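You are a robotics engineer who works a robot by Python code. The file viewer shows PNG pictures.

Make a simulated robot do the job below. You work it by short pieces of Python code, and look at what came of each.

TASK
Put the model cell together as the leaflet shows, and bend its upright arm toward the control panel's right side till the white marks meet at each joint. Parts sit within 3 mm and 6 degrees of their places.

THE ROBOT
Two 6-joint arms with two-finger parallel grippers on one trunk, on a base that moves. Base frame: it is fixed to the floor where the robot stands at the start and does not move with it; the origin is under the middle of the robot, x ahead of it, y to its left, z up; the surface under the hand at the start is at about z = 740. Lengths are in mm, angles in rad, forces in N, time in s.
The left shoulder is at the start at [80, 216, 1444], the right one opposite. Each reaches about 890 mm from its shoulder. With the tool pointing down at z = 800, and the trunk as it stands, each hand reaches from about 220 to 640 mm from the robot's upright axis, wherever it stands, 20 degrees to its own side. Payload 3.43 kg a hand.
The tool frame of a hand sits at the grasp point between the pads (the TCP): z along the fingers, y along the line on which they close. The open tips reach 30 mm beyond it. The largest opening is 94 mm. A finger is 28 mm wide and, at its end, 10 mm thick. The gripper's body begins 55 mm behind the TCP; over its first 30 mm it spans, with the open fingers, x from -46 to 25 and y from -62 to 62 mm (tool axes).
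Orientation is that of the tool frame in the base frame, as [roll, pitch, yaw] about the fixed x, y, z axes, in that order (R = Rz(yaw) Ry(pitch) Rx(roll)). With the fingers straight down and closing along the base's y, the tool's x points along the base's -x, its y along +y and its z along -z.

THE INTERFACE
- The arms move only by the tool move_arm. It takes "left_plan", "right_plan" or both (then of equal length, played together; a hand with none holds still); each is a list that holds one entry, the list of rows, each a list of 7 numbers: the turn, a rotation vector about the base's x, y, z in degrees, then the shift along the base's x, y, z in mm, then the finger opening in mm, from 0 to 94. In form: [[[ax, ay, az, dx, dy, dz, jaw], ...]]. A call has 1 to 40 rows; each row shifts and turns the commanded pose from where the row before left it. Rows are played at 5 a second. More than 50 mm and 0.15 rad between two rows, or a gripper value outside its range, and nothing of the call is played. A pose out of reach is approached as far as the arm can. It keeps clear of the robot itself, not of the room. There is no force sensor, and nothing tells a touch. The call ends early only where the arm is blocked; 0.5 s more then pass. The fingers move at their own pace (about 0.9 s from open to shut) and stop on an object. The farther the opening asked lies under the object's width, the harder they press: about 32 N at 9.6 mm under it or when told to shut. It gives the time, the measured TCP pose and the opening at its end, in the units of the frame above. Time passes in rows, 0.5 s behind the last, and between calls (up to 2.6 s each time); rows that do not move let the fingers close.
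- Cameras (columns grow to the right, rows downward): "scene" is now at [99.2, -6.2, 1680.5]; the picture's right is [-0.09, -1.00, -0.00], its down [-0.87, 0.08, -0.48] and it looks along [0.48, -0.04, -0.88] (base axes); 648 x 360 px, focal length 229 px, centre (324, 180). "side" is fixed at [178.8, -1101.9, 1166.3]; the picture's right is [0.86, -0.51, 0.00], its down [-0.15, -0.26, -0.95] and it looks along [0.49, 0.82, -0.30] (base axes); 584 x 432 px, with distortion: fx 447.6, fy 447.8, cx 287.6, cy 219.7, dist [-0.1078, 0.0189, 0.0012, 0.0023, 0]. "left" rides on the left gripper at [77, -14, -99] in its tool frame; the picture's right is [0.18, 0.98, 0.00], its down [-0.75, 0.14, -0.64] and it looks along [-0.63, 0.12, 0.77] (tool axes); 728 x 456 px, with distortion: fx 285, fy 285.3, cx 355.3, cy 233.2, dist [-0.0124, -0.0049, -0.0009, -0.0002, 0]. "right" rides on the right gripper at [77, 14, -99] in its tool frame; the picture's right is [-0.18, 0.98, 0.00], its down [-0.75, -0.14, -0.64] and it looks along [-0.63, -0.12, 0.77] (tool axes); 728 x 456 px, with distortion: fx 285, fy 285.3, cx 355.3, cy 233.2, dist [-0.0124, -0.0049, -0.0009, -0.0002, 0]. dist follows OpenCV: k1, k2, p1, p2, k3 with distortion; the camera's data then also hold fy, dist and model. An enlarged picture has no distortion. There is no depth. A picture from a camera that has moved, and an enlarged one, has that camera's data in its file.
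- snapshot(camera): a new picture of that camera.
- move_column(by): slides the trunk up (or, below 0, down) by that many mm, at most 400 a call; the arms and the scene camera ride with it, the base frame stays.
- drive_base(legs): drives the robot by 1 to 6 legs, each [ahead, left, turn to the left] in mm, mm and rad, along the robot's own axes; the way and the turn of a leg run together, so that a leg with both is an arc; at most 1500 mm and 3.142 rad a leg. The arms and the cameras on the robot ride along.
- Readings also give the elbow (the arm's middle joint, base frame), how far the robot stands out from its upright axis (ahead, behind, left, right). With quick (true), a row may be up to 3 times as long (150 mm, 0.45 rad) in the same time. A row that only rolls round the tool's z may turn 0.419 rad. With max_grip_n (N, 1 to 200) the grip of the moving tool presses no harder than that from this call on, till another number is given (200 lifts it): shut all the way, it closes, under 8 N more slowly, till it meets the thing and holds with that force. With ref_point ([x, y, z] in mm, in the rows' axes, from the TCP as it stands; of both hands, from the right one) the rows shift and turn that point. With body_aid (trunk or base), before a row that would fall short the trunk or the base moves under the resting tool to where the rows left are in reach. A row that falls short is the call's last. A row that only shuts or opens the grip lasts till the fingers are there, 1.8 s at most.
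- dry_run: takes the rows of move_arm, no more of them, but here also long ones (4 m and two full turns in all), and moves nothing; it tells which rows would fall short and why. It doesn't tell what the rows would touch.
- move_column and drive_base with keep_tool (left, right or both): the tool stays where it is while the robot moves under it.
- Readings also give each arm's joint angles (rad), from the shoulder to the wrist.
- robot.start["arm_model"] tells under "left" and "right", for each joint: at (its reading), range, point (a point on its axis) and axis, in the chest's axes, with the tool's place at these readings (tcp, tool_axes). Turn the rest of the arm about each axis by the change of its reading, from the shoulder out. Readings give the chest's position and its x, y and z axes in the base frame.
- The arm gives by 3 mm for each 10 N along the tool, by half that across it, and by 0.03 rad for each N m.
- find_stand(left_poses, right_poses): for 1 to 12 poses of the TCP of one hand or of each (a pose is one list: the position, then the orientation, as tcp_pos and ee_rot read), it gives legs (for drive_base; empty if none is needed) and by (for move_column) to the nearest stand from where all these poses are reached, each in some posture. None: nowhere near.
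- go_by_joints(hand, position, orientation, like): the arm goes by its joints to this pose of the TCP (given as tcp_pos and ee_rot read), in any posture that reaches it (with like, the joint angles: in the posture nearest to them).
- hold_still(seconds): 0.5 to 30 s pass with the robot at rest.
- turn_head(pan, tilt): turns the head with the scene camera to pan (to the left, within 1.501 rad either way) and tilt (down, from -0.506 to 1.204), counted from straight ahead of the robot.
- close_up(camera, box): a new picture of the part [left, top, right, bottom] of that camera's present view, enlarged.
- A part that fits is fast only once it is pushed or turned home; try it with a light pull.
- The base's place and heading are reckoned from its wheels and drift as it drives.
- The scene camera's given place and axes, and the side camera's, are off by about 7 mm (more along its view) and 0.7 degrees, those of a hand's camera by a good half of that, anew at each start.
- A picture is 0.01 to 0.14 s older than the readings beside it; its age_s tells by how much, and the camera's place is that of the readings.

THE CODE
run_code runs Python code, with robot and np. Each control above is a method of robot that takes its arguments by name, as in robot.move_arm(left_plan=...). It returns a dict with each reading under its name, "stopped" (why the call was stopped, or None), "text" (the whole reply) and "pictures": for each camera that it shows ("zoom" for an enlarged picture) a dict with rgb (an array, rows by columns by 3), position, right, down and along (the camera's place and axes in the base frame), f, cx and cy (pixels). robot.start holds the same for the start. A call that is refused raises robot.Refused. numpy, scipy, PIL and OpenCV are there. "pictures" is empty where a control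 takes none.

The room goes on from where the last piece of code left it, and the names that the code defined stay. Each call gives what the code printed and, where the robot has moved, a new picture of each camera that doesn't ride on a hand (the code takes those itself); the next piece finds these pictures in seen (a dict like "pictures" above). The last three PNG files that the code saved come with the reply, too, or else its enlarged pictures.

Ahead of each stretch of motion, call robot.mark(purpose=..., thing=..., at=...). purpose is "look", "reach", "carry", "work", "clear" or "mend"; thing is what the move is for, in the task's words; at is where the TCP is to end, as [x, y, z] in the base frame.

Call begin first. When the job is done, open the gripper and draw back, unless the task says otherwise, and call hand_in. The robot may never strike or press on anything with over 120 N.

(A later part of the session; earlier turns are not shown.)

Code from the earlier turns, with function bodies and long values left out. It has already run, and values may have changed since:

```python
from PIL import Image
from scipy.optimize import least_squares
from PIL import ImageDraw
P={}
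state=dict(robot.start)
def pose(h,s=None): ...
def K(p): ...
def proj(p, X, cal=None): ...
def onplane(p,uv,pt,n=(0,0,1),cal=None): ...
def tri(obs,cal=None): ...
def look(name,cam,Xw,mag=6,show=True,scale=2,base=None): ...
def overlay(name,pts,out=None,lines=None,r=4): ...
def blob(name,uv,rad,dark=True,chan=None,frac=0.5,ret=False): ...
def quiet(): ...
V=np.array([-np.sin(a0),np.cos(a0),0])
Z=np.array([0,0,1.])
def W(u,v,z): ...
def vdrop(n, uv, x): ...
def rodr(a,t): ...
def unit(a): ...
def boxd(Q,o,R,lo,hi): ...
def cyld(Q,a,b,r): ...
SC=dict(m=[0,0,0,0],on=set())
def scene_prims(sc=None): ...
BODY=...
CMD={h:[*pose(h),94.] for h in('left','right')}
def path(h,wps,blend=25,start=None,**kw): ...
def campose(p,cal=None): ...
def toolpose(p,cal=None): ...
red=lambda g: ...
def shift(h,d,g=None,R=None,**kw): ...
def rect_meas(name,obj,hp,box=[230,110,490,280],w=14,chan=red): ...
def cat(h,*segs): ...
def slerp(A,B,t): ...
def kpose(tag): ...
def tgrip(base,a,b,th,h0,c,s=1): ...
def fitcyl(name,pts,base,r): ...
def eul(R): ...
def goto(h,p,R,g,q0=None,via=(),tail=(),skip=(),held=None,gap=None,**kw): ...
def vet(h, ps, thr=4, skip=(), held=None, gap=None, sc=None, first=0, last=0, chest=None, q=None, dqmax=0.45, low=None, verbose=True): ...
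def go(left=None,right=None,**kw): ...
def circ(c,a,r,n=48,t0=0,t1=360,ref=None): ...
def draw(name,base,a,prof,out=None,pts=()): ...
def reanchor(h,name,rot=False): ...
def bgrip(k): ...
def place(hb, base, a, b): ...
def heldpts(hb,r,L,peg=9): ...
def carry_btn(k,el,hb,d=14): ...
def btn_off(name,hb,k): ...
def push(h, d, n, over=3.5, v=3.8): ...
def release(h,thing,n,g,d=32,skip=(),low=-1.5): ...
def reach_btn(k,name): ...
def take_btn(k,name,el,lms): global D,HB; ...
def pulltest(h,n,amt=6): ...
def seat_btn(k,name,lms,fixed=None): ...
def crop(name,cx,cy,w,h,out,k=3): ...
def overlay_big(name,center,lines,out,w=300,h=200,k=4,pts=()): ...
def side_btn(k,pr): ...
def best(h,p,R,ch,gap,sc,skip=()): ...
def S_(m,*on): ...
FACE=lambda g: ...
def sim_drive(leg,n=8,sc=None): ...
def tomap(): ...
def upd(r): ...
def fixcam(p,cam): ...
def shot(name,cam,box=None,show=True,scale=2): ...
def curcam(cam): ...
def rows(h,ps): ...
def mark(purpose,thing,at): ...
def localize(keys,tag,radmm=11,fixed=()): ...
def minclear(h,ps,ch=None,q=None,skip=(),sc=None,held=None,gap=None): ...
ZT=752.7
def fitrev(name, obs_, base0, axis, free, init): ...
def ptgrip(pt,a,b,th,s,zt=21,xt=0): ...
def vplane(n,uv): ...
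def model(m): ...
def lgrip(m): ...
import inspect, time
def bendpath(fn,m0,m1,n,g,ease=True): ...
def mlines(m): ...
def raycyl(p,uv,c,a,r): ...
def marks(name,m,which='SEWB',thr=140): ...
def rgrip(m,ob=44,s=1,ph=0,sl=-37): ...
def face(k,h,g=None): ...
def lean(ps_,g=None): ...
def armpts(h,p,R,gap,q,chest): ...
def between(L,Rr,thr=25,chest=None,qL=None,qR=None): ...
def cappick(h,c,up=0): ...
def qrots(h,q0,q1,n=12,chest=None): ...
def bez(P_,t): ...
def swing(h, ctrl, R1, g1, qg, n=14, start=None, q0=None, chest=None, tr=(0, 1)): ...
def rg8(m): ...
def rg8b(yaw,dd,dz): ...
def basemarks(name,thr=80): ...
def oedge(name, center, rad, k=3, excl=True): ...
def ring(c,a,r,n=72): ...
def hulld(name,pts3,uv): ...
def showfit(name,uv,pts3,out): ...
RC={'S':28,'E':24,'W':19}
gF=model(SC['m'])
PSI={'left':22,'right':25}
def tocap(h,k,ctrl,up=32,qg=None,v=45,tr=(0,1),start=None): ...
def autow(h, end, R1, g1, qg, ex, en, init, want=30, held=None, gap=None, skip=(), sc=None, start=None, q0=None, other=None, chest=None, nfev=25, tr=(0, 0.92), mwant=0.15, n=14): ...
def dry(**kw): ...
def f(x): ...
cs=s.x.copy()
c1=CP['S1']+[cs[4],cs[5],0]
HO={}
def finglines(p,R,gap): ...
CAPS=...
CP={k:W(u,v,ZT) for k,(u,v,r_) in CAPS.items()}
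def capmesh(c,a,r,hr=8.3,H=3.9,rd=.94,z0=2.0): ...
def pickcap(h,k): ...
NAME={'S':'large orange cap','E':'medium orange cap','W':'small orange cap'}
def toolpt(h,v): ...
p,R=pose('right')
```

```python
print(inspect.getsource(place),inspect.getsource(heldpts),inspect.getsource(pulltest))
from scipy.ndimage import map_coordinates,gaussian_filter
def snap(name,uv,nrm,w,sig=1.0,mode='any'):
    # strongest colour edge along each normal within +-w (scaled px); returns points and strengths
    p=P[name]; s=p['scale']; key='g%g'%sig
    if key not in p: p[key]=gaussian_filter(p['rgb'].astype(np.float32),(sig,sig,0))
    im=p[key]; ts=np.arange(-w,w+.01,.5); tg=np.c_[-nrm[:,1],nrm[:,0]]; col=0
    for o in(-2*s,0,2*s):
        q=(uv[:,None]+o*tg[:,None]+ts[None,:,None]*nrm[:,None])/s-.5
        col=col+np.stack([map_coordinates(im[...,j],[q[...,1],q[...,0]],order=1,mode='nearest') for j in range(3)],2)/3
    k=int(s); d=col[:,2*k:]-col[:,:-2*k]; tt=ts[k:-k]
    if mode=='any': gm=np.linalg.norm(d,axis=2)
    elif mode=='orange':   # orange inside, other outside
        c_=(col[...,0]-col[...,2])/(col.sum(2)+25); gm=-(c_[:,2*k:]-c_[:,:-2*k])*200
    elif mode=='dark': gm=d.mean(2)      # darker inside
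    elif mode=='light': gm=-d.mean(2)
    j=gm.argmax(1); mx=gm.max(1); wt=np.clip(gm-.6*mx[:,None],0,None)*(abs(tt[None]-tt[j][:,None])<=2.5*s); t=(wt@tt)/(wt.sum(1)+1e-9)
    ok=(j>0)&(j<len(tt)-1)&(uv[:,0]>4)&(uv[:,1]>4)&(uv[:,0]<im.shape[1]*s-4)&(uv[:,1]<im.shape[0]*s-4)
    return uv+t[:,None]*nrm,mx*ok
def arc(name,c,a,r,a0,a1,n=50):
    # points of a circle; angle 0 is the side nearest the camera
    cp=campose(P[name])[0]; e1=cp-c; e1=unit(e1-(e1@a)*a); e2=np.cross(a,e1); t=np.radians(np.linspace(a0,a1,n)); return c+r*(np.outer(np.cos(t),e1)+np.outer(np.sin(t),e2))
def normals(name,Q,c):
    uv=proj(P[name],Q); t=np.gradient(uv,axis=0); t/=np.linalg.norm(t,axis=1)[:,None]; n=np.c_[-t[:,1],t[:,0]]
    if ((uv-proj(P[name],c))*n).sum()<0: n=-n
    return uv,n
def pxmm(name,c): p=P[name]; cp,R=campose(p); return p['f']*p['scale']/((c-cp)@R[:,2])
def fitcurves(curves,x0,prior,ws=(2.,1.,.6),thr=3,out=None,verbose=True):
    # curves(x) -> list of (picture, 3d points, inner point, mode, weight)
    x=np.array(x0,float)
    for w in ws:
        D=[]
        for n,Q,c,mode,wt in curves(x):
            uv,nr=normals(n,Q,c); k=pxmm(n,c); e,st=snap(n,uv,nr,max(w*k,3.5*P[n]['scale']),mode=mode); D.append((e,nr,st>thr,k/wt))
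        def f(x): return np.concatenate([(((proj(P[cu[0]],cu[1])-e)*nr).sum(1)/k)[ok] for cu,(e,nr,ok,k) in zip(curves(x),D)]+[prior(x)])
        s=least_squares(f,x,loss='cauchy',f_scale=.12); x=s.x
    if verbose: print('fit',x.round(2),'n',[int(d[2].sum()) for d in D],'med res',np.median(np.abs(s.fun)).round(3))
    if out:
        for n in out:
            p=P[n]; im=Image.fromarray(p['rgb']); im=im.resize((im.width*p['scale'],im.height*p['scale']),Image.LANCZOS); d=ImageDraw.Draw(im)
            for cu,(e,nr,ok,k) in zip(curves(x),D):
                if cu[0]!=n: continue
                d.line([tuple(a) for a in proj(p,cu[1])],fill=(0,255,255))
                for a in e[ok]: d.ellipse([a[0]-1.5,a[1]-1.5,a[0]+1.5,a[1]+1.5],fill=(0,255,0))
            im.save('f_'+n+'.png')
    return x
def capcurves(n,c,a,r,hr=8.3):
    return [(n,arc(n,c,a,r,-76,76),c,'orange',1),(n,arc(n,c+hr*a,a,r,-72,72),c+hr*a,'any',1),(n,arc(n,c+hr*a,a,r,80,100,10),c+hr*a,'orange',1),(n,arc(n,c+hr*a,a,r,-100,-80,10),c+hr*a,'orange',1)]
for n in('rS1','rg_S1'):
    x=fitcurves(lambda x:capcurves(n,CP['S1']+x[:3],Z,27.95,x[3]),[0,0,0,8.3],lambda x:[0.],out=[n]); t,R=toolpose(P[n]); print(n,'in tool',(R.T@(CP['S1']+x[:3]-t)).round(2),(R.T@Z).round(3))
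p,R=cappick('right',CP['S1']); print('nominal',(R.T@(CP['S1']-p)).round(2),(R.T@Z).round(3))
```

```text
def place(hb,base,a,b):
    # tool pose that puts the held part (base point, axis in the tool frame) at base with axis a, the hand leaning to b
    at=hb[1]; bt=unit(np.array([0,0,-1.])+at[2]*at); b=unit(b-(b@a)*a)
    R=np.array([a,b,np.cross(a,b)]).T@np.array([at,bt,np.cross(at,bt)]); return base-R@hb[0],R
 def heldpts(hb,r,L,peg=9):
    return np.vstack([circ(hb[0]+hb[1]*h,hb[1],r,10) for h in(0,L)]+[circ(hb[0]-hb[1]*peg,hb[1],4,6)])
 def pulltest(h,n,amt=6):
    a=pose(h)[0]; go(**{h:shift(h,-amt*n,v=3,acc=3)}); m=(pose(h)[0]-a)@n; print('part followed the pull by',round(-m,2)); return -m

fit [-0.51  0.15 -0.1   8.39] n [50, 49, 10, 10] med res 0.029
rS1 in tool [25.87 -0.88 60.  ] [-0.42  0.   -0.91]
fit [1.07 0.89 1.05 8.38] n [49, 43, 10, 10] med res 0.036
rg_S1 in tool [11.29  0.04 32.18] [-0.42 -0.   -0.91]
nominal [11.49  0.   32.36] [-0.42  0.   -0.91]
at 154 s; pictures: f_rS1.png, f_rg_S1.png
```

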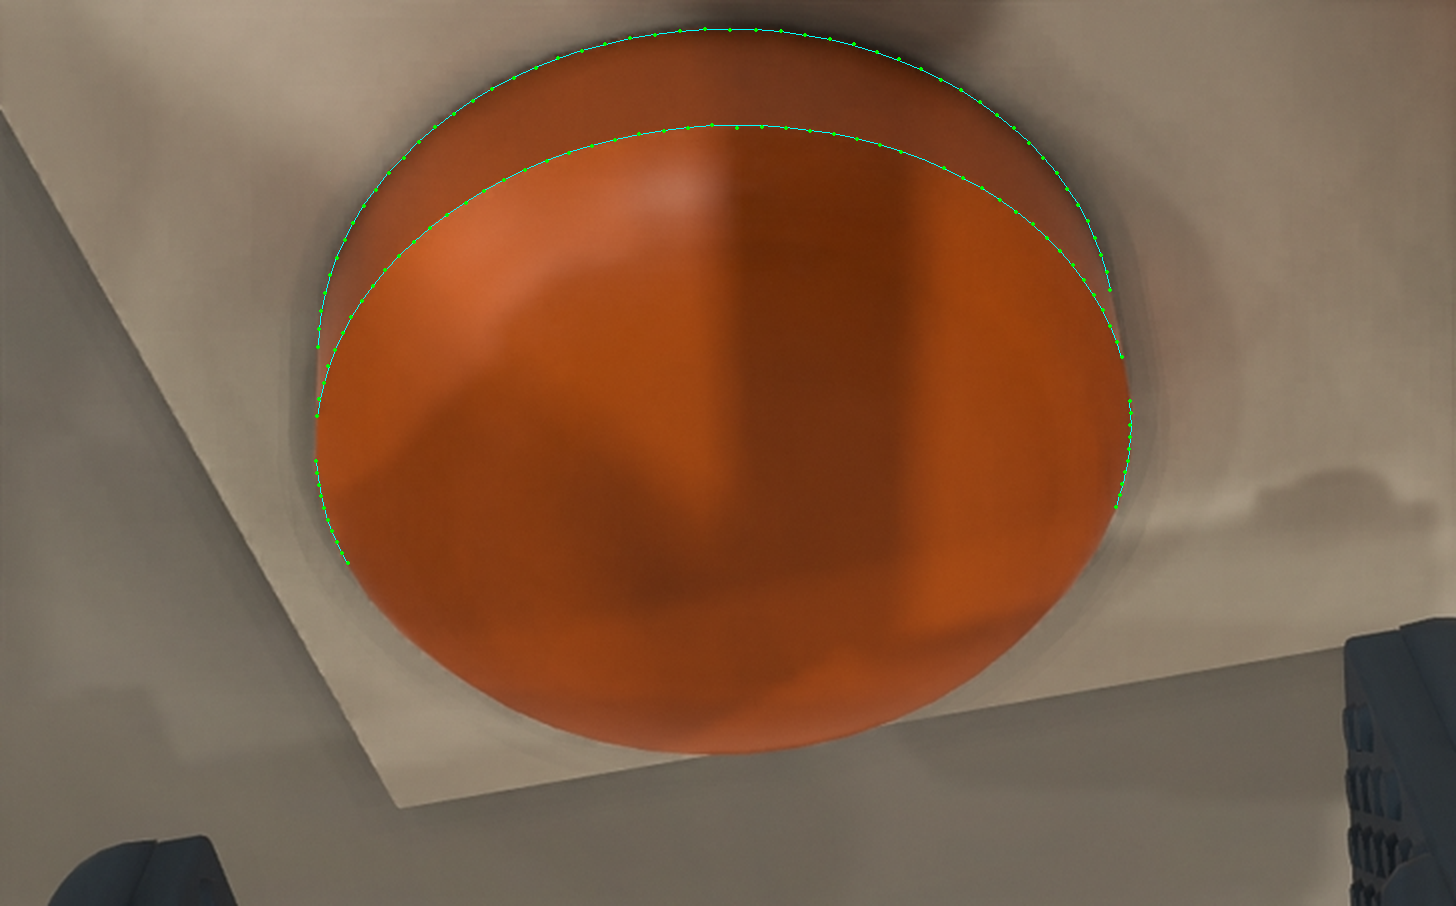

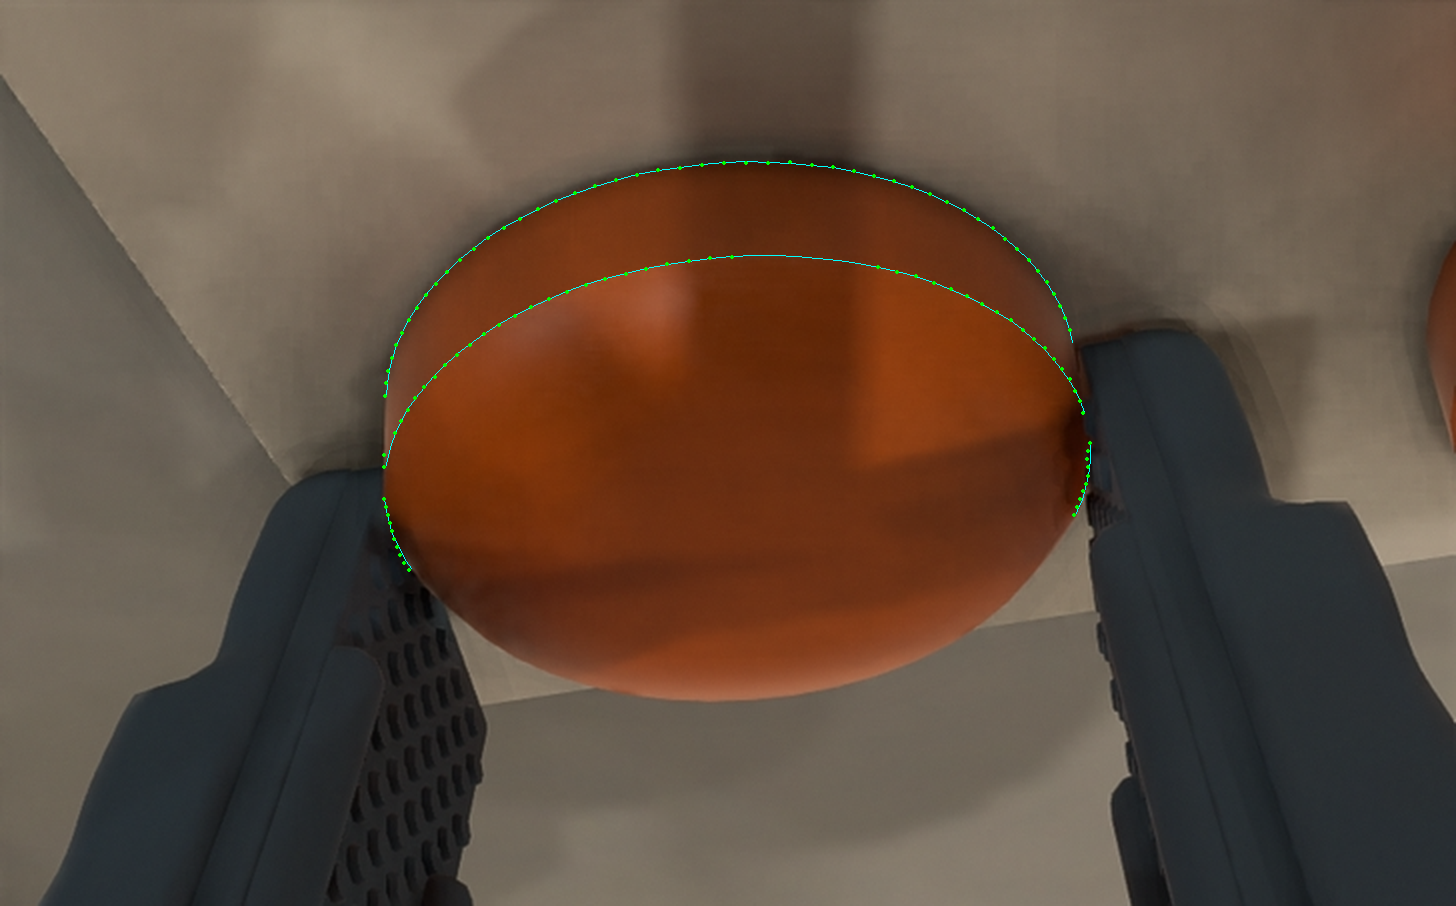

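```python
HR=8.39; HB={}
def inhand(h,k,tag,hb0=None,tilt=True,out=True):
    p,R=cappick(h,CP[k]); hb=hb0 or (R.T@(CP[k]-p),R.T@Z); r_=CAPS[k][2]; t,R=pose(h); n=f'{h[0]}{tag}_{k}'
    look(n,h,t+R@(hb[0]+4*hb[1]),3.2*min(1.25,28/r_),False); t,R=toolpose(P[n]); sg=.03 if tilt else 1e-4
    ax=lambda x:rodr([0,1,0],np.radians(x[3]))@rodr(unit(np.cross([0,1,0],hb[1])),np.radians(x[4]))@hb[1]
    x=fitcurves(lambda x:capcurves(n,t+R@(hb[0]+x[:3]),R@ax(x),r_-.05,HR),np.zeros(5),lambda x:[x[3]*(.1 if tilt else 30),x[4]*(.4 if tilt else 30)],out=[n] if out else None)
    o=(hb[0]+x[:3],ax(x)); print(n,'in tool',o[0].round(2),o[1].round(3)); return o
HB['right']=inhand('right','S1','g',tilt=False,out=False); inhand('right','S1','g',out=False)
# true hole places
FC={}
for k in 'SEW':
    c,a=face(k,'right'); x=onplane(*HO[k],c,a); dv=.75*(x-c); FC[k,'right']=c+dv; FC[k,'left']=face(k,'left')[0]+dv
AX={'left':gF['l'],'right':-gF['l']}
def putpose(h,k,back): return place(HB[h],FC[k[0],h]+back*AX[h],AX[h],lean(PSI[h]))
def carry(h,k,init,qg,back=17,want=28,v=38,other=None,ex=None,en=None,lift=17):
    p,R,g_=CMD[h]; r_=CAPS[k][2]; held=heldpts(HB[h],r_,14); sc={'m':SC['m'],'on':SC['on']|{k}}
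    up=path(h,[(p+lift*Z,R,g_)],v=7,v0=3,v1=8,acc=4); p1,R1=putpose(h,k,back)
    w=autow(h,p1,R1,g_,qg,45*Z if ex is None else ex,45*AX[h] if en is None else en,init,want=want,held=held,gap=2*r_,sc=sc,start=up[-1],other=other,tr=(.05,.9))
    ps=up+path(h,w,blend=15,v=v,start=up[-1],v0=9)
    vet(h,ps,thr=5,held=held,gap=2*r_,sc=sc,first=len(up)+1,low=-12); return ps
psR=carry('right','S1',[[400,120,1000],[330,-120,1000]],[-.06,-.5,1.95,1.4,-.6,.5])
p,R=cappick('left',CP['S2'],32); psL=path('left',[(p+18*Z+8*V,R,73),(p,R,71)],v=20)
psL=[tuple(CMD['left'])]*(len(psR)-len(psL)-3)+psL
vet('left',psL); between(psL,psR)
for a in psR[::3]: print(np.round(a[0]),np.round(a[1][:,2],2))
quiet()
```

```text
fit [-0.2   0.03 -0.24  0.   -0.  ] n [49, 43, 10, 10] med res 0.034
rg_S1 in tool [11.29  0.03 32.11] [-0.42  0.   -0.91]
fit [-0.18 -0.04 -0.14  0.17 -0.24] n [49, 43, 10, 10] med res 0.031
rg_S1 in tool [11.31 -0.04 32.21] [-0.42  0.   -0.91]
autow [ 410.   31.  986.  315. -105. 1022.] viol 1.4 len 500.0
right 23 rows; ik err 0.0 margin 0.2 min|j6| 0.64 max dq 0.2 q end [ 0.02 -0.55  1.94  1.51 -0.64  0.34] [(-3.6, 0, ('held', 'ctray')), (6.1, 0, ('fing', 'ctray')), (8.0, 22, ('held', 'msh')), (8.4, 0, ('held', 'table'))]
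left 20 rows; ik err 0.0 margin 0.48 min|j6| 1.39 max dq 0.05 q end [ 0.18  0.02  1.86 -0.04 -1.39  0.07] [(22.1, 19, ('fing', 'S2')), (23.3, 19, ('fing', 'S1')), (33.8, 19, ('fing', 'ctray')), (45.8, 19, ('fing', 'table'))]
between arms 37 at row 2
[549. 207. 791.] [ 0.41  0.1  -0.91]
[544. 202. 817.] [ 0.4   0.12 -0.91]
[504. 148. 874.] [ 0.29  0.31 -0.9 ]
[447.  68. 922.] [ 0.27  0.51 -0.81]
[398. -14. 942.] [ 0.35  0.66 -0.66]
[370. -78. 929.] [ 0.49  0.73 -0.49]
[ 365. -115.  890.] [ 0.66  0.68 -0.31]
[ 381. -121.  847.] [ 0.8   0.57 -0.18]
at 154 s; pictures: q.png
```

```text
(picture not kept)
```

```python
mark('carry','large orange cap',putpose('right','S1',0)[0]); go(left=psL,right=psR); SC['on'].add('S1')
hb=inhand('right','S1','h',HB['right'])
def hovercap(h,k,tag='p'):
    n=f'{h[0]}{tag}_{k}'; look(n,h,CP[k]+5*Z,4,False); r_=CAPS[k][2]
    x=fitcurves(lambda x:capcurves(n,CP[k]+x[:3],Z,r_-.05,HR),[0,0,0],lambda x:[0.],ws=(3,2,1,.6),out=[n]); t,R=toolpose(P[n]); print('true tool',t-x,'CMD',CMD[h][0],'diff',t-x-CMD[h][0]); return t-x
tl=hovercap('left','S2')
c,a=FC['S','right'],AX['right']
look('sc_S1','scene',c+8*a,6,False); p,R=pose('right'); overlay('sc_S1',[],'sc_S1',[circ(c,a,28),circ(p+R@hb[0],R@hb[1],28),circ(p+R@(hb[0]-8*hb[1]),R@hb[1],4)])
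```

```text
left [526.1 288.4 817.4] err [-0.38 -0.07 -1.42] [-0.04  0.27 -0.23] gap 70.8 q [ 0.18  0.03  1.85 -0.04 -1.4   0.07]
right [ 388.4 -113.3  841.7] err [0.26 0.87 0.73] [ 0.12  0.24 -0.02] gap 54.7 q [ 0.02 -0.55  1.94  1.51 -0.64  0.34]
chest [-2.1, -12.2, 1299.6] t 159.6 stopped None
fit [ 0.57 -0.07  0.63  1.34 -0.29] n [50, 32, 9, 8] med res 0.105
rh_S1 in tool [11.86 -0.04 32.74] [-0.44  0.01 -0.9 ]
fit [ 0.18 -0.34  1.11] n [50, 49, 10, 10] med res 0.031
true tool [525.62 289.24 818.21] CMD [526.48 288.47 818.82] diff [-0.86  0.77 -0.61]
at 160 s; pictures: scene, side, f_rh_S1.png, f_lp_S2.png, sc_S1.png
```

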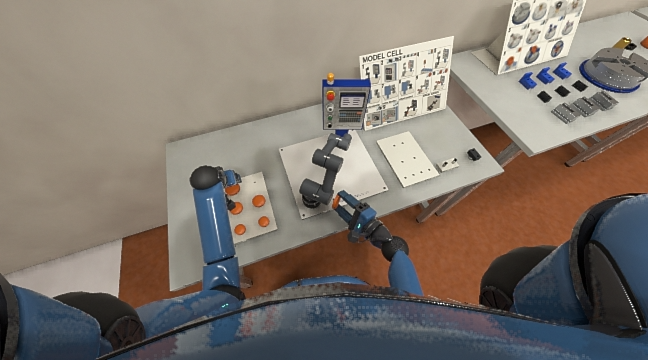

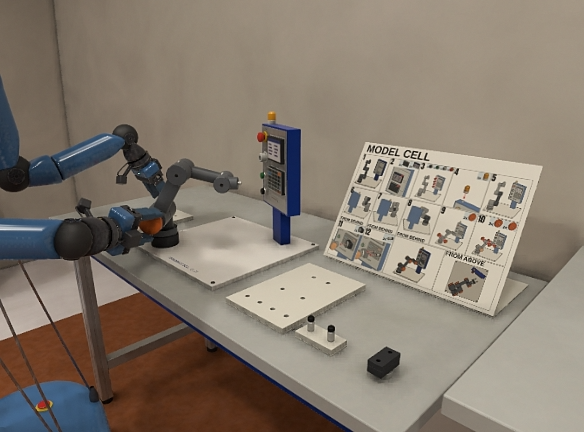

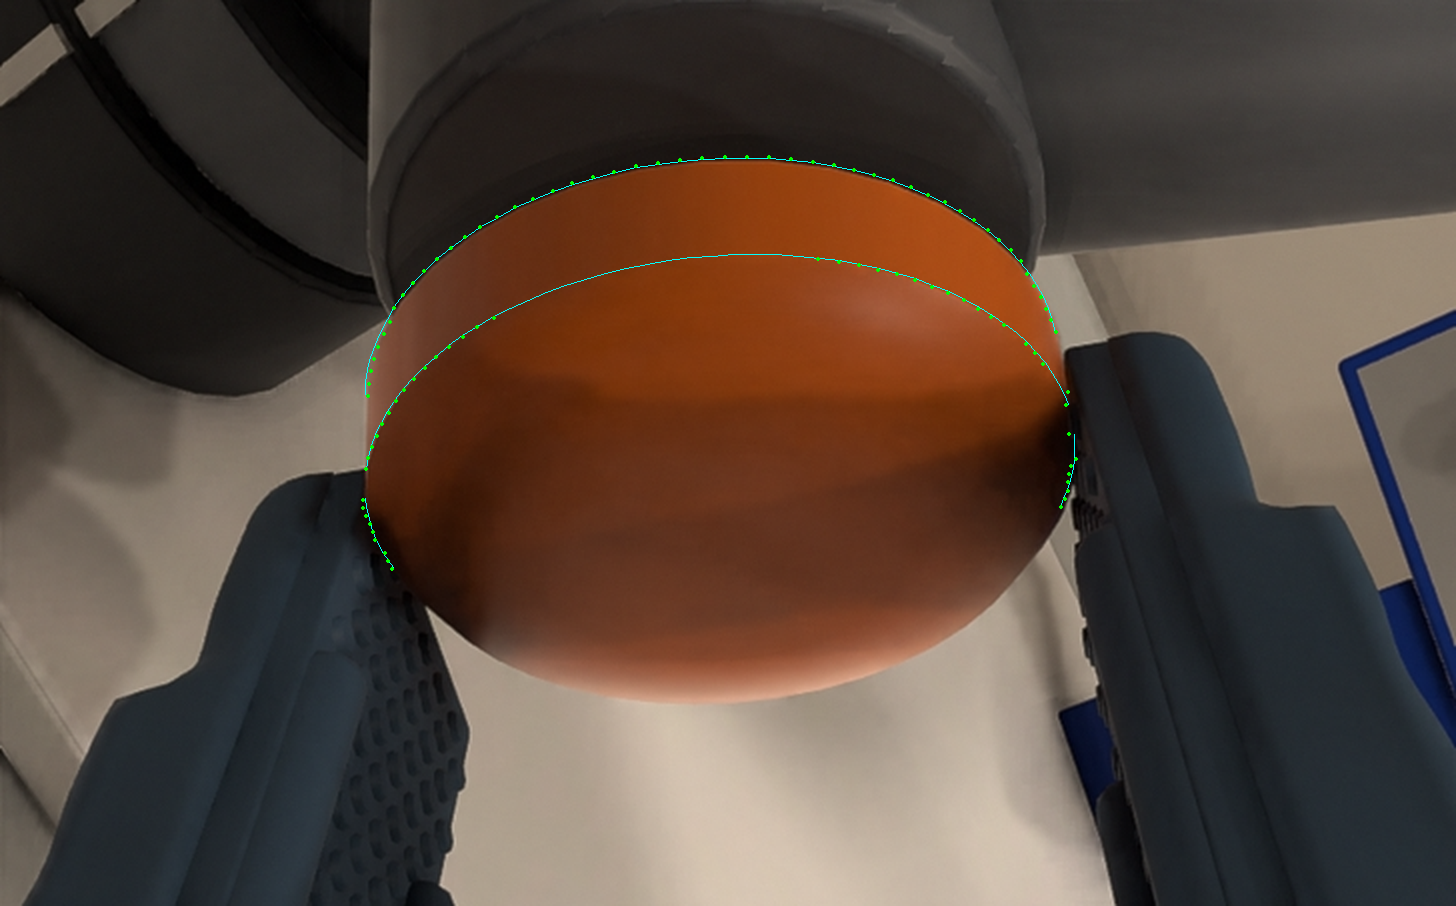

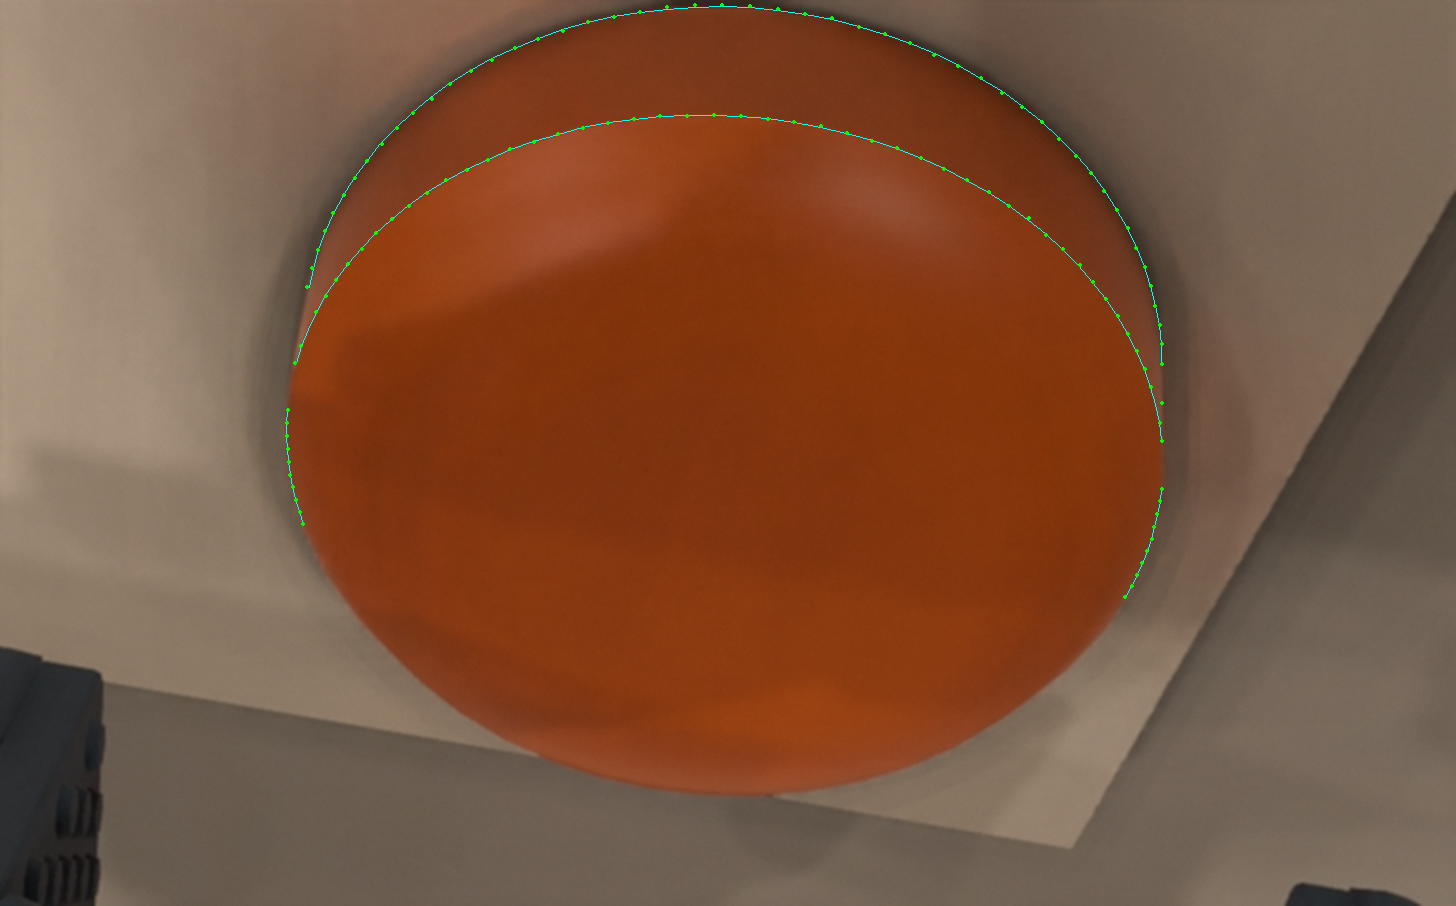

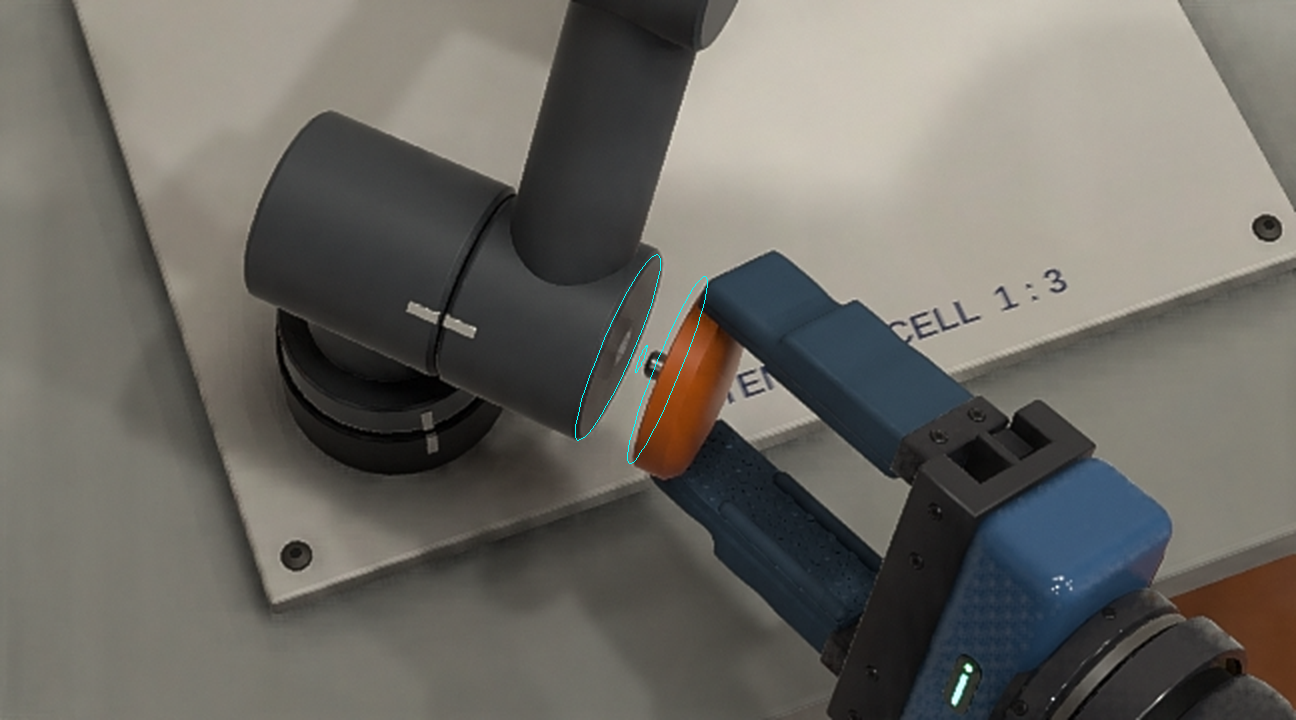

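```python
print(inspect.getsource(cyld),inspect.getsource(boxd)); print(BODY.min(0),BODY.max(0))
def handsdf(h,Q,gap=None):
    p,R=pose(h); gap=gap or state[h+'_finger_gap']; T=(Q-p)@R; T[:,1]=abs(T[:,1]); I=np.eye(3); o=np.zeros(3)
    return np.min([boxd(T,o,I,(-14,gap/2,2),(14,gap/2+10,30)),boxd(T,o,I,(-15,gap/2,-68),(15,gap/2+17,2)),boxd(T,o,I,(-46,-62,-115),(25,62,-55)),cyld(T,np.array([0,0,-115.]),np.array([0,0,-240.]),42)],0)
def visible(n,Q,extra=(),hands=('left','right'),pad=.8):
    cp=campose(P[n])[0]; dv=cp-Q; L=np.linalg.norm(dv,axis=1); dv/=L[:,None]; ts=np.r_[np.arange(3,60,2.),np.arange(60,330,8.)]
    S_=(Q[:,None]+dv[:,None]*np.minimum(ts[None],L[:,None]-(75 if P[n]['cam'] in('left','right') else 0))[...,None]).reshape(-1,3)
    d=np.min([handsdf(h,S_)-pad for h in hands]+[f(S_) for f in extra],0).reshape(len(Q),-1); return d.min(1)>0
def cylsil(n,c,a,r,h0,h1,m=14):
    cp=campose(P[n])[0]; e1=cp-c; e1=e1-(e1@a)*a; D=np.linalg.norm(e1); e1/=D; e2=np.cross(a,e1); t=np.arccos(r/D)
    return [c+r*(np.cos(t)*e1+s*np.sin(t)*e2)+np.outer(np.linspace(h0,h1,m),a) for s in(1,-1)]
def fitcurves(curves,x0,prior,ws=(2.,1.,.6),thr=3,out=None,verbose=True,occl=None,ret=False,crop=None):
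    x=np.array(x0,float); vis=[occl(cu) if occl else np.ones(len(cu[1]),bool) for cu in curves(x)]
    for w in ws:
        D=[]
        for (n,Q,c,mode,wt),v in zip(curves(x),vis):
            uv,nr=normals(n,Q,c); k=pxmm(n,c); e,st=snap(n,uv,nr,max(w*k,3*P[n]['scale']),mode=mode,sig=1. if k>7 else .6); D.append((e,nr,(st>thr)&v,k/wt))
        def f(x): return np.concatenate([(((proj(P[cu[0]],cu[1])-e)*nr).sum(1)/k)[ok] for cu,(e,nr,ok,k) in zip(curves(x),D)]+[prior(x)])
        s=least_squares(f,x,loss='cauchy',f_scale=.15); x=s.x
    if verbose: print('fit',x.round(2),'n',[int(d[2].sum()) for d in D],'med res',np.median(np.abs(s.fun)).round(3))
    if out:
        tiles=[]
        for n in out:
            p=P[n]; sc_=p['scale']; al=np.vstack([proj(p,cu[1]) for cu in curves(x) if cu[0]==n]); lo,hi=al.min(0),al.max(0); ce=(lo+hi)/2; hw=(hi-lo).max()/2*1.18; k=700/(2*hw)
            im=Image.fromarray(p['rgb']).transform((700,700),Image.AFFINE,(1/k/sc_,0,(ce[0]-hw)/sc_,0,1/k/sc_,(ce[1]-hw)/sc_),Image.BICUBIC); im=im.point(lambda v:int(255*(v/255)**.75)); d=ImageDraw.Draw(im); T=lambda a:(a-ce+hw)*k
            for cu,(e,nr,ok,_) in zip(curves(x),D):
                if cu[0]!=n: continue
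                d.line([tuple(a) for a in T(proj(p,cu[1]))],fill=(0,255,255))
                for a in T(e[ok]): d.ellipse([a[0]-1.5,a[1]-1.5,a[0]+1.5,a[1]+1.5],fill=(0,255,0))
            tiles.append(np.array(im))
        Image.fromarray(np.hstack(tiles)).save('f_'+out[0]+'.png')
    return x
def housecurves(n,c,a,r,bev=1.2,ln=22):
    cp=campose(P[n])[0]; front=(cp-c)@a>0; o=[(n,Q,c-10*a,'any',1) for Q in cylsil(n,c,a,r,-ln,-2.5)]
    if P[n]['cam'] in('left','right'): o+=[(n,arc(n,c-bev*a,a,r,-70,70,36),c,'any',.7)]
    elif front: o+=[(n,arc(n,c,a,r-bev,110,250,30),c,'any',1)] if (cp-c)@a/np.linalg.norm(cp-c)<.7 else [(n,arc(n,c-bev*a,a,r,100,260,30),c,'any',1)]
    else: o+=[(n,arc(n,c,a,r-bev,-70,70,30),c-10*a,'any',1)]
    return o
for k,n in(('S','sd_hS'),('E','sd_hE'),('W','sd_hE')):
    c,a=face(k,'right'); c=onplane(*HO[k],c,a); d_=gF['d']
    fitcurves(lambda x:housecurves(n,c+x[0]*d_+x[1]*Z,a,x[2]),[0,0,{'S':28,'E':24,'W':19.5}[k]],lambda x:[0.],out=[n] if k!='E' else None)
```

```text
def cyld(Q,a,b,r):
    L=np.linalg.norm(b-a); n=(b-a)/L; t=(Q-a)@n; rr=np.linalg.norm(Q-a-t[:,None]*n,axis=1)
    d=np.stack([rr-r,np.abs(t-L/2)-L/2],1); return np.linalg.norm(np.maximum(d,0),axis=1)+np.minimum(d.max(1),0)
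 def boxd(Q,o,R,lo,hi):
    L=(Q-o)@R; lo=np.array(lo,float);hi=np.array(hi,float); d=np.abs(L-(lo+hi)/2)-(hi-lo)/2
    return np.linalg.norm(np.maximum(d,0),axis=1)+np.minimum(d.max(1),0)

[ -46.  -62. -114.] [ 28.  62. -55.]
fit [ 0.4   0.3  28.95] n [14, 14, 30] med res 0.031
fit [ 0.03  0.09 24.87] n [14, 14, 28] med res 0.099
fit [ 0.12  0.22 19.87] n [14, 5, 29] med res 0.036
at 160 s; pictures: f_sd_hS.png, f_sd_hE.png
```

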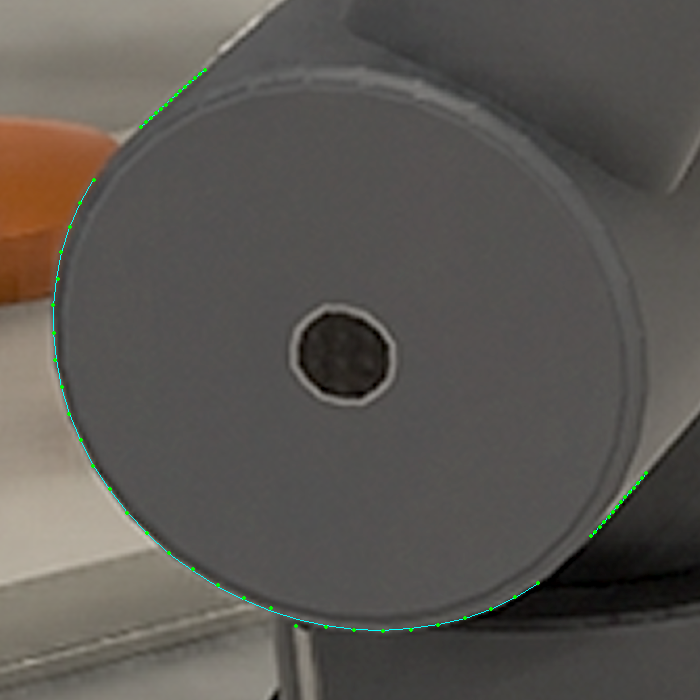

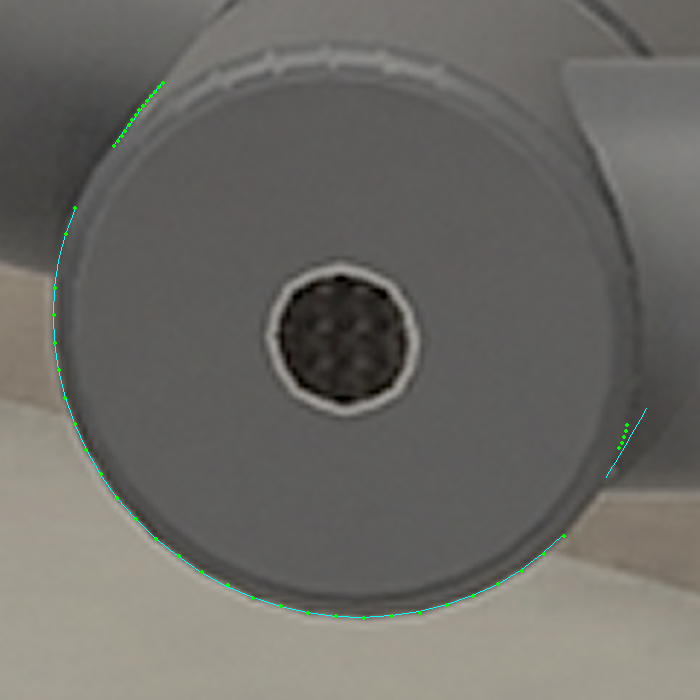

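```python
RH={'S':28.95,'E':24.95,'W':19.95}
for k in 'SEW':
    c,a=face(k,'right'); dv=onplane(*HO[k],c,a)-c+.2*gF['d']+.2*Z; FC[k,'right']=c+dv; FC[k,'left']=face(k,'left')[0]+dv
def capc(n,c,a,r):
    cp=campose(P[n])[0]; cs_=(cp-c)@a/np.linalg.norm(cp-c); t=c+HR*a; m_=c+4*a
    if P[n]['cam'] in('left','right'): return [(n,arc(n,c,a,r,-76,76),c,'any',1),(n,arc(n,t,a,r,-72,72),t,'any',1)]
    if cs_>.75: return [(n,arc(n,c,a,r,-80,80,40),c,'any',1),(n,arc(n,t,a,r,100,260,40),t,'any',.7)]
    if cs_<-.75: return [(n,arc(n,t,a,r,-80,80,40),t,'any',1),(n,arc(n,c,a,r,100,260,40),c,'any',1)]
    o=[(n,arc(n,c,a,r,-75,75,36),c+(30*a if cs_>0 else 0),'any',1)]+[(n,Q,m_,'any',1) for Q in cylsil(n,c,a,r,1.5,HR-1.5,5)]
    if cs_<-.1: o+=[(n,arc(n,c,a,r,110,250,30),c,'any',1)]
    return o
def align(h,k,back,tag,cams=None,show=True,ws=(2.5,1.5,1,.6),x0=None):
    j=k[0]; c,a=FC[j,h],AX[h]; r_=RC[j]-.05; cams=cams or [h,'scene','side']; ns=[]; d_=gF['d']; B=np.array([d_,Z,a]); g=model(SC['m'])
    for cam in cams:
        n=f'{tag}{k}_{cam}'; look(n,cam,c+(back/2 if cam==h else back)*a,2.3*min(1.3,28/r_) if cam==h else 6,False); ns.append(n)
    ax=pose(h)[1]@HB[h][1]; pr=scene_prims(); l=g['l']
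    others=[pr[q] for q in('mup','mfo','mfl','mbase')]+[(lambda Q,q=q:cyld(Q,FC[q,'left'],FC[q,'right'],RH[q])+(.5 if q==j else -.5)) for q in 'SEW']
    others+=[lambda Q:cyld(Q,c+back*a,c+(back+HR+2)*a,r_)+1.]
    def curves(x):
        o=[]
        for i,n in enumerate(ns):
            nu=x[3+3*i:6+3*i]; o+=capc(n,c+back*a+x[:3]@B+nu,ax,r_)
            if P[n]['cam']!='side' or h=='left': o+=housecurves(n,c+nu,a,RH[j],1.5)
        return o
    sg=np.concatenate([[.12 if cam=='side' and h=='right' else 1.]*3 for cam in cams])
    x=fitcurves(curves,np.r_[np.zeros(3) if x0 is None else x0,np.zeros(3*len(ns))],lambda x:np.r_[x[3:]/sg*.12,x[:3]*.03],ws=ws,occl=lambda cu:visible(cu[0],cu[1],others),out=ns if show else None)
    print(k,'cap offset d,z,axial',x[:3].round(2),'tilt',np.degrees(np.arccos(min(1,ax@a))).round(2)); return back*a+x[:3]@B
Dr=align('right','S1',17,'a')
_=align('right','S1',17,'a',['right','scene'],False); _=align('right','S1',17,'a',['side','scene'],False); _=align('right','S1',17,'a',['right','side'],False)
```

```text
fit [-1.15  0.12 -0.21 -0.35 -0.65  0.12  0.67 -1.07 -0.44 -0.02 -0.02 -0.3 ] n [49, 31, 13, 2, 27, 28, 5, 0, 14, 1, 30, 15, 12] med res 0.041
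S1 cap offset d,z,axial [-1.15  0.12 -0.21] tilt 0.03
fit [-1.2   0.17 -0.2  -0.31 -0.67  0.08  0.68 -1.08 -0.43] n [49, 31, 14, 2, 25, 28, 5, 0, 14, 1, 30] med res 0.043
S1 cap offset d,z,axial [-1.2   0.17 -0.2 ] tilt 0.03
fit [-1.13 -0.18 -0.25 -0.04  0.   -0.02  0.7  -1.09 -0.44] n [15, 12, 28, 5, 0, 14, 1, 30] med res 0.041
S1 cap offset d,z,axial [-1.13 -0.18 -0.25] tilt 0.03
fit [-1.13  0.13 -0.19 -0.29 -0.6   0.09 -0.02 -0.02 -0.29] n [49, 31, 13, 2, 28, 15, 12] med res 0.029
S1 cap offset d,z,axial [-1.13  0.13 -0.19] tilt 0.03
at 160 s; pictures: none, as the robot has not moved
```

```python
CMD['left'][0]=tl*.8+CMD['left'][0]*.2
def pickrows(h,k):
    p,R=cappick(h,CP[k]); r_=CAPS[k][2]
    ps=cat(h,([(p,R,2*r_+11)],dict(v=11,v1=4,acc=6)),2*r_-11); vet(h,ps[:-1],thr=3,skip=(('fing','ctray'),)); return ps
psR=push('right',Dr,-AX['right'],4); psL=pickrows('left','S2'); print(len(psR),len(psL))
vet('right',psR,skip=(('fing','msh'),('fing','mup')),gap=56); between(psL,psR)
psL=[tuple(CMD['left'])]*0+path('left',[(psL[-2][0],psL[-2][1],psL[-2][2])],v=11,v1=4,acc=6,n=len(psR))+[psL[-1]]
mark('carry','large orange cap',putpose('right','S1',0)[0]); go(left=psL,right=psR)
HB['left']=inhand('left','S2','g',tilt=False,out=False)
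D=align('right','S1',0.3,'b',show=False)
look('v1','scene',FC['S','right'],6,True); look('v2','right',FC['S','right'],2.6,True)
```

```text
left 4 rows; ik err 0.0 margin 0.63 min|j6| 1.29 max dq 0.03 q end [ 0.18  0.01  1.77 -0.04 -1.29  0.07] [(5.4, 3, ('fing', 'S2')), (13.8, 3, ('fing', 'table')), (53.1, 3, ('fing', 'E2')), (53.5, 3, ('fing', 'E1'))]
6 5
right 6 rows; ik err 0.0 margin 0.61 min|j6| 0.53 max dq 0.02 q end [-0.09 -0.52  1.92  1.5  -0.53  0.38] [(37.4, 5, ('fing', 'mbase')), (44.5, 4, ('body', 'table')), (45.7, 3, ('fing', 'plate')), (55.3, 0, ('fing', 'table'))]
between arms 251 at row 5
left [525.  287.2 789. ] err [-1.48 -1.27  2.18] [ 0.49 -0.19  0.04] gap 54.5 q [ 0.17  0.01  1.77 -0.04 -1.29  0.08]
right [ 397.8 -101.7  840.9] err [-2.18 -4.66  0.05] [ 0.12  0.23 -0.36] gap 54.7 q [-0.08 -0.53  1.93  1.49 -0.54  0.38]
chest [-2.1, -13.1, 1299.4] t 161.5 stopped None
fit [-0.7   0.03  1.78  0.    0.  ] n [50, 50, 10, 8] med res 0.03
lg_S2 in tool [10.91  0.03 34.25] [-0.47 -0.   -0.88]
fit [ 0.17 -0.01  0.72 -0.16 -0.14  1.15  0.53 -1.08  0.22 -0.01  0.02  0.06] n [50, 31, 14, 2, 20, 31, 4, 0, 14, 1, 0, 14, 12] med res 0.042
S1 cap offset d,z,axial [ 0.17 -0.01  0.72] tilt 0.36
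at 162 s; pictures: scene, side, v1.png, v2.png
```

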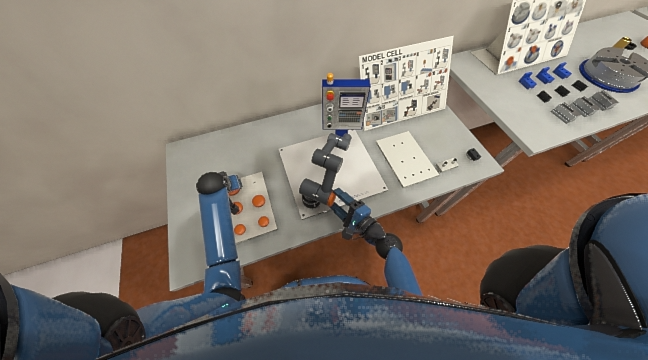

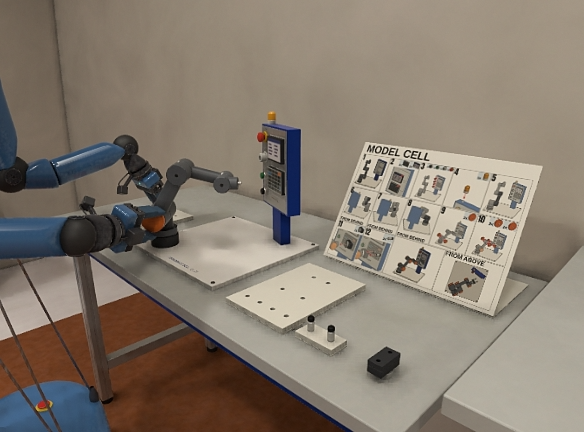

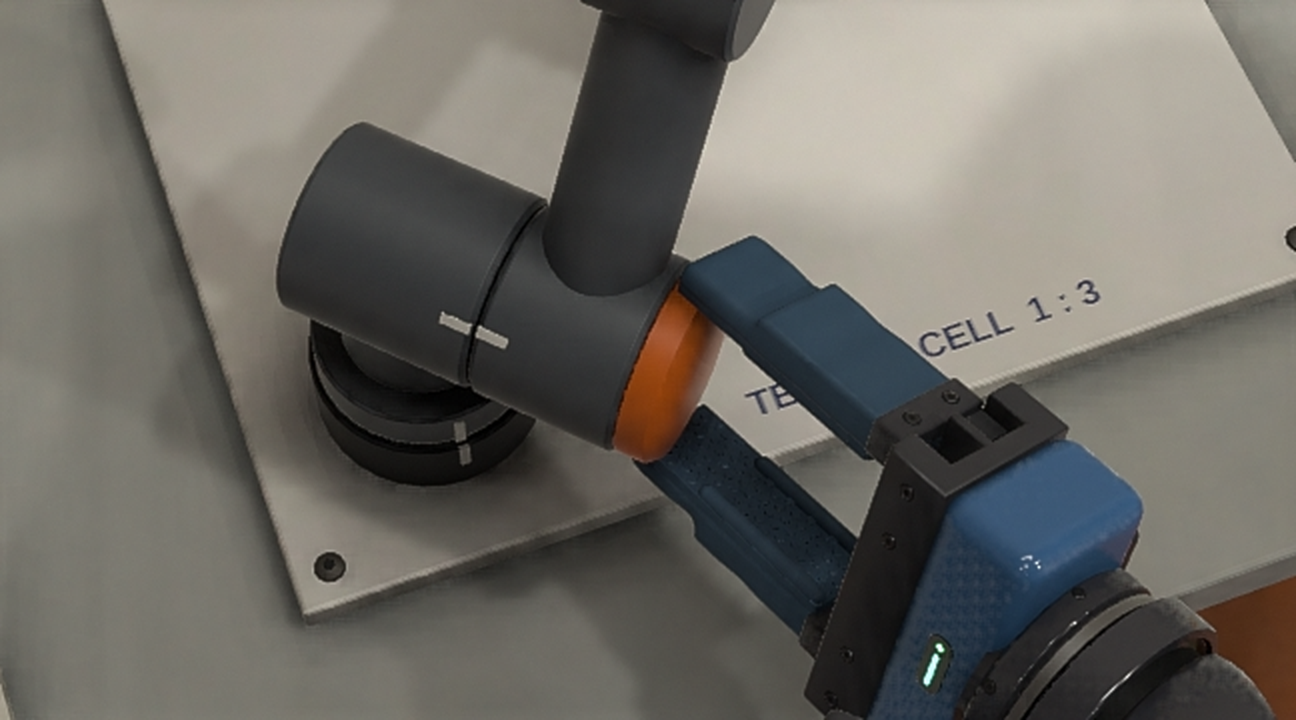

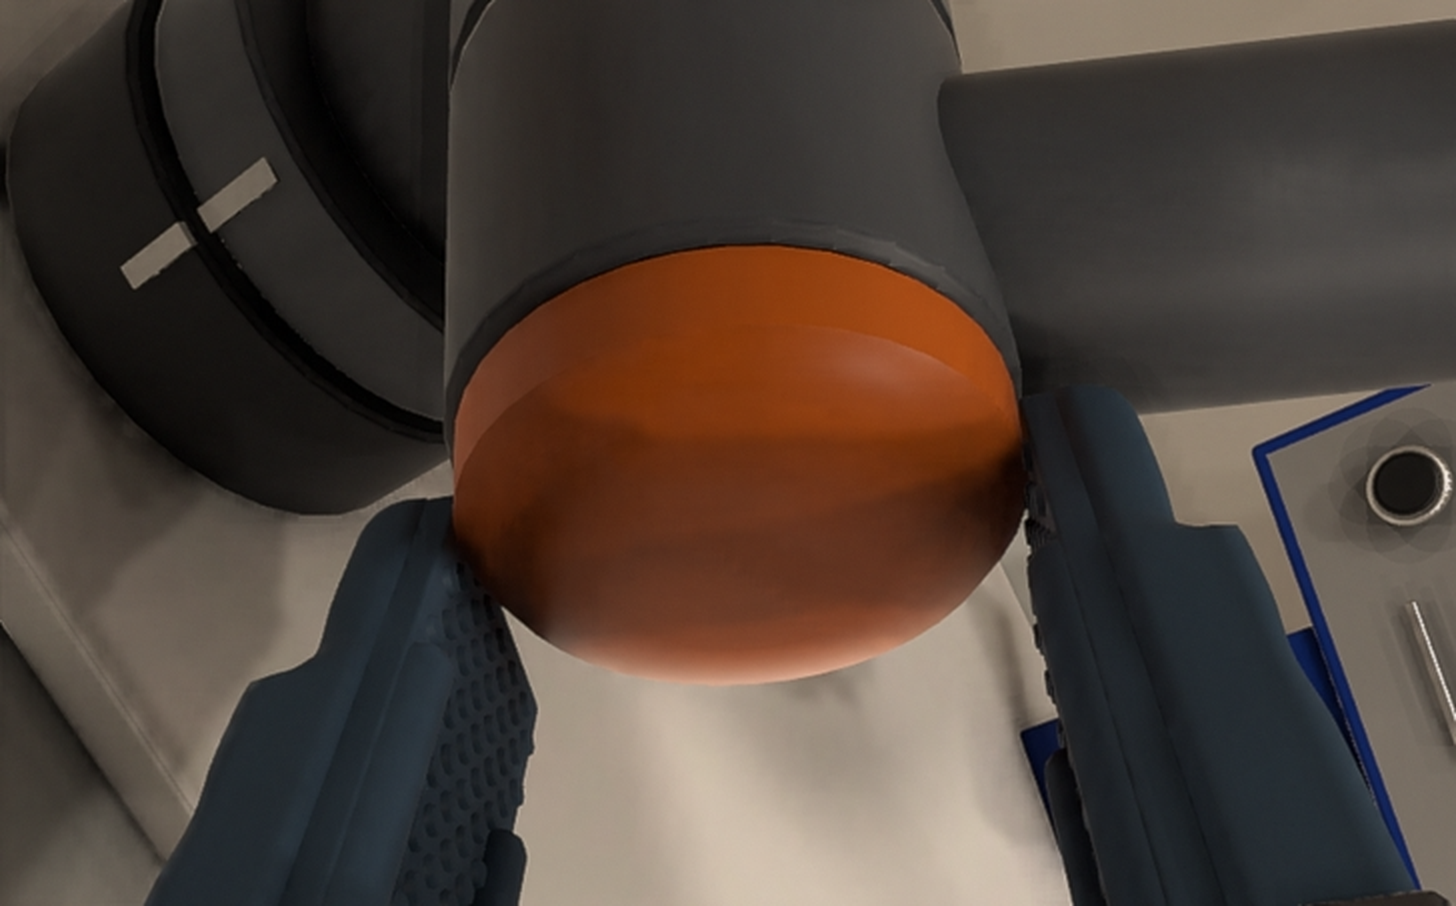

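```python
inhand('left','S2','g',tilt=True,out=True)
p,R=cappick('left',CP['S2']); print('nominal',R.T@(CP['S2']-p)); print(state['chest axes'])
t,R=toolpose(P['lg_S2']); overlay('lg_S2',[],'t1',finglines(t,R,54.5))
t,R=toolpose(P['rg_S1']); overlay('rg_S1',[],'t2',finglines(t,R,54.7))
```

```text
fit [-0.68  0.08  2.05  0.27  0.06] n [50, 50, 10, 8] med res 0.035
lg_S2 in tool [10.93  0.08 34.52] [-0.47 -0.   -0.88]
nominal [11.61 -0.   32.47]
[[0.9999974367460758, -0.005488761361012949, 0.0005], [0.0054887613610129496, 0.9999974367460758, 0.0014], [-0.0005006353308236372, -0.0012997554637435103, 1.0]]
at 162 s; pictures: f_lg_S2.png, t1.png, t2.png
```

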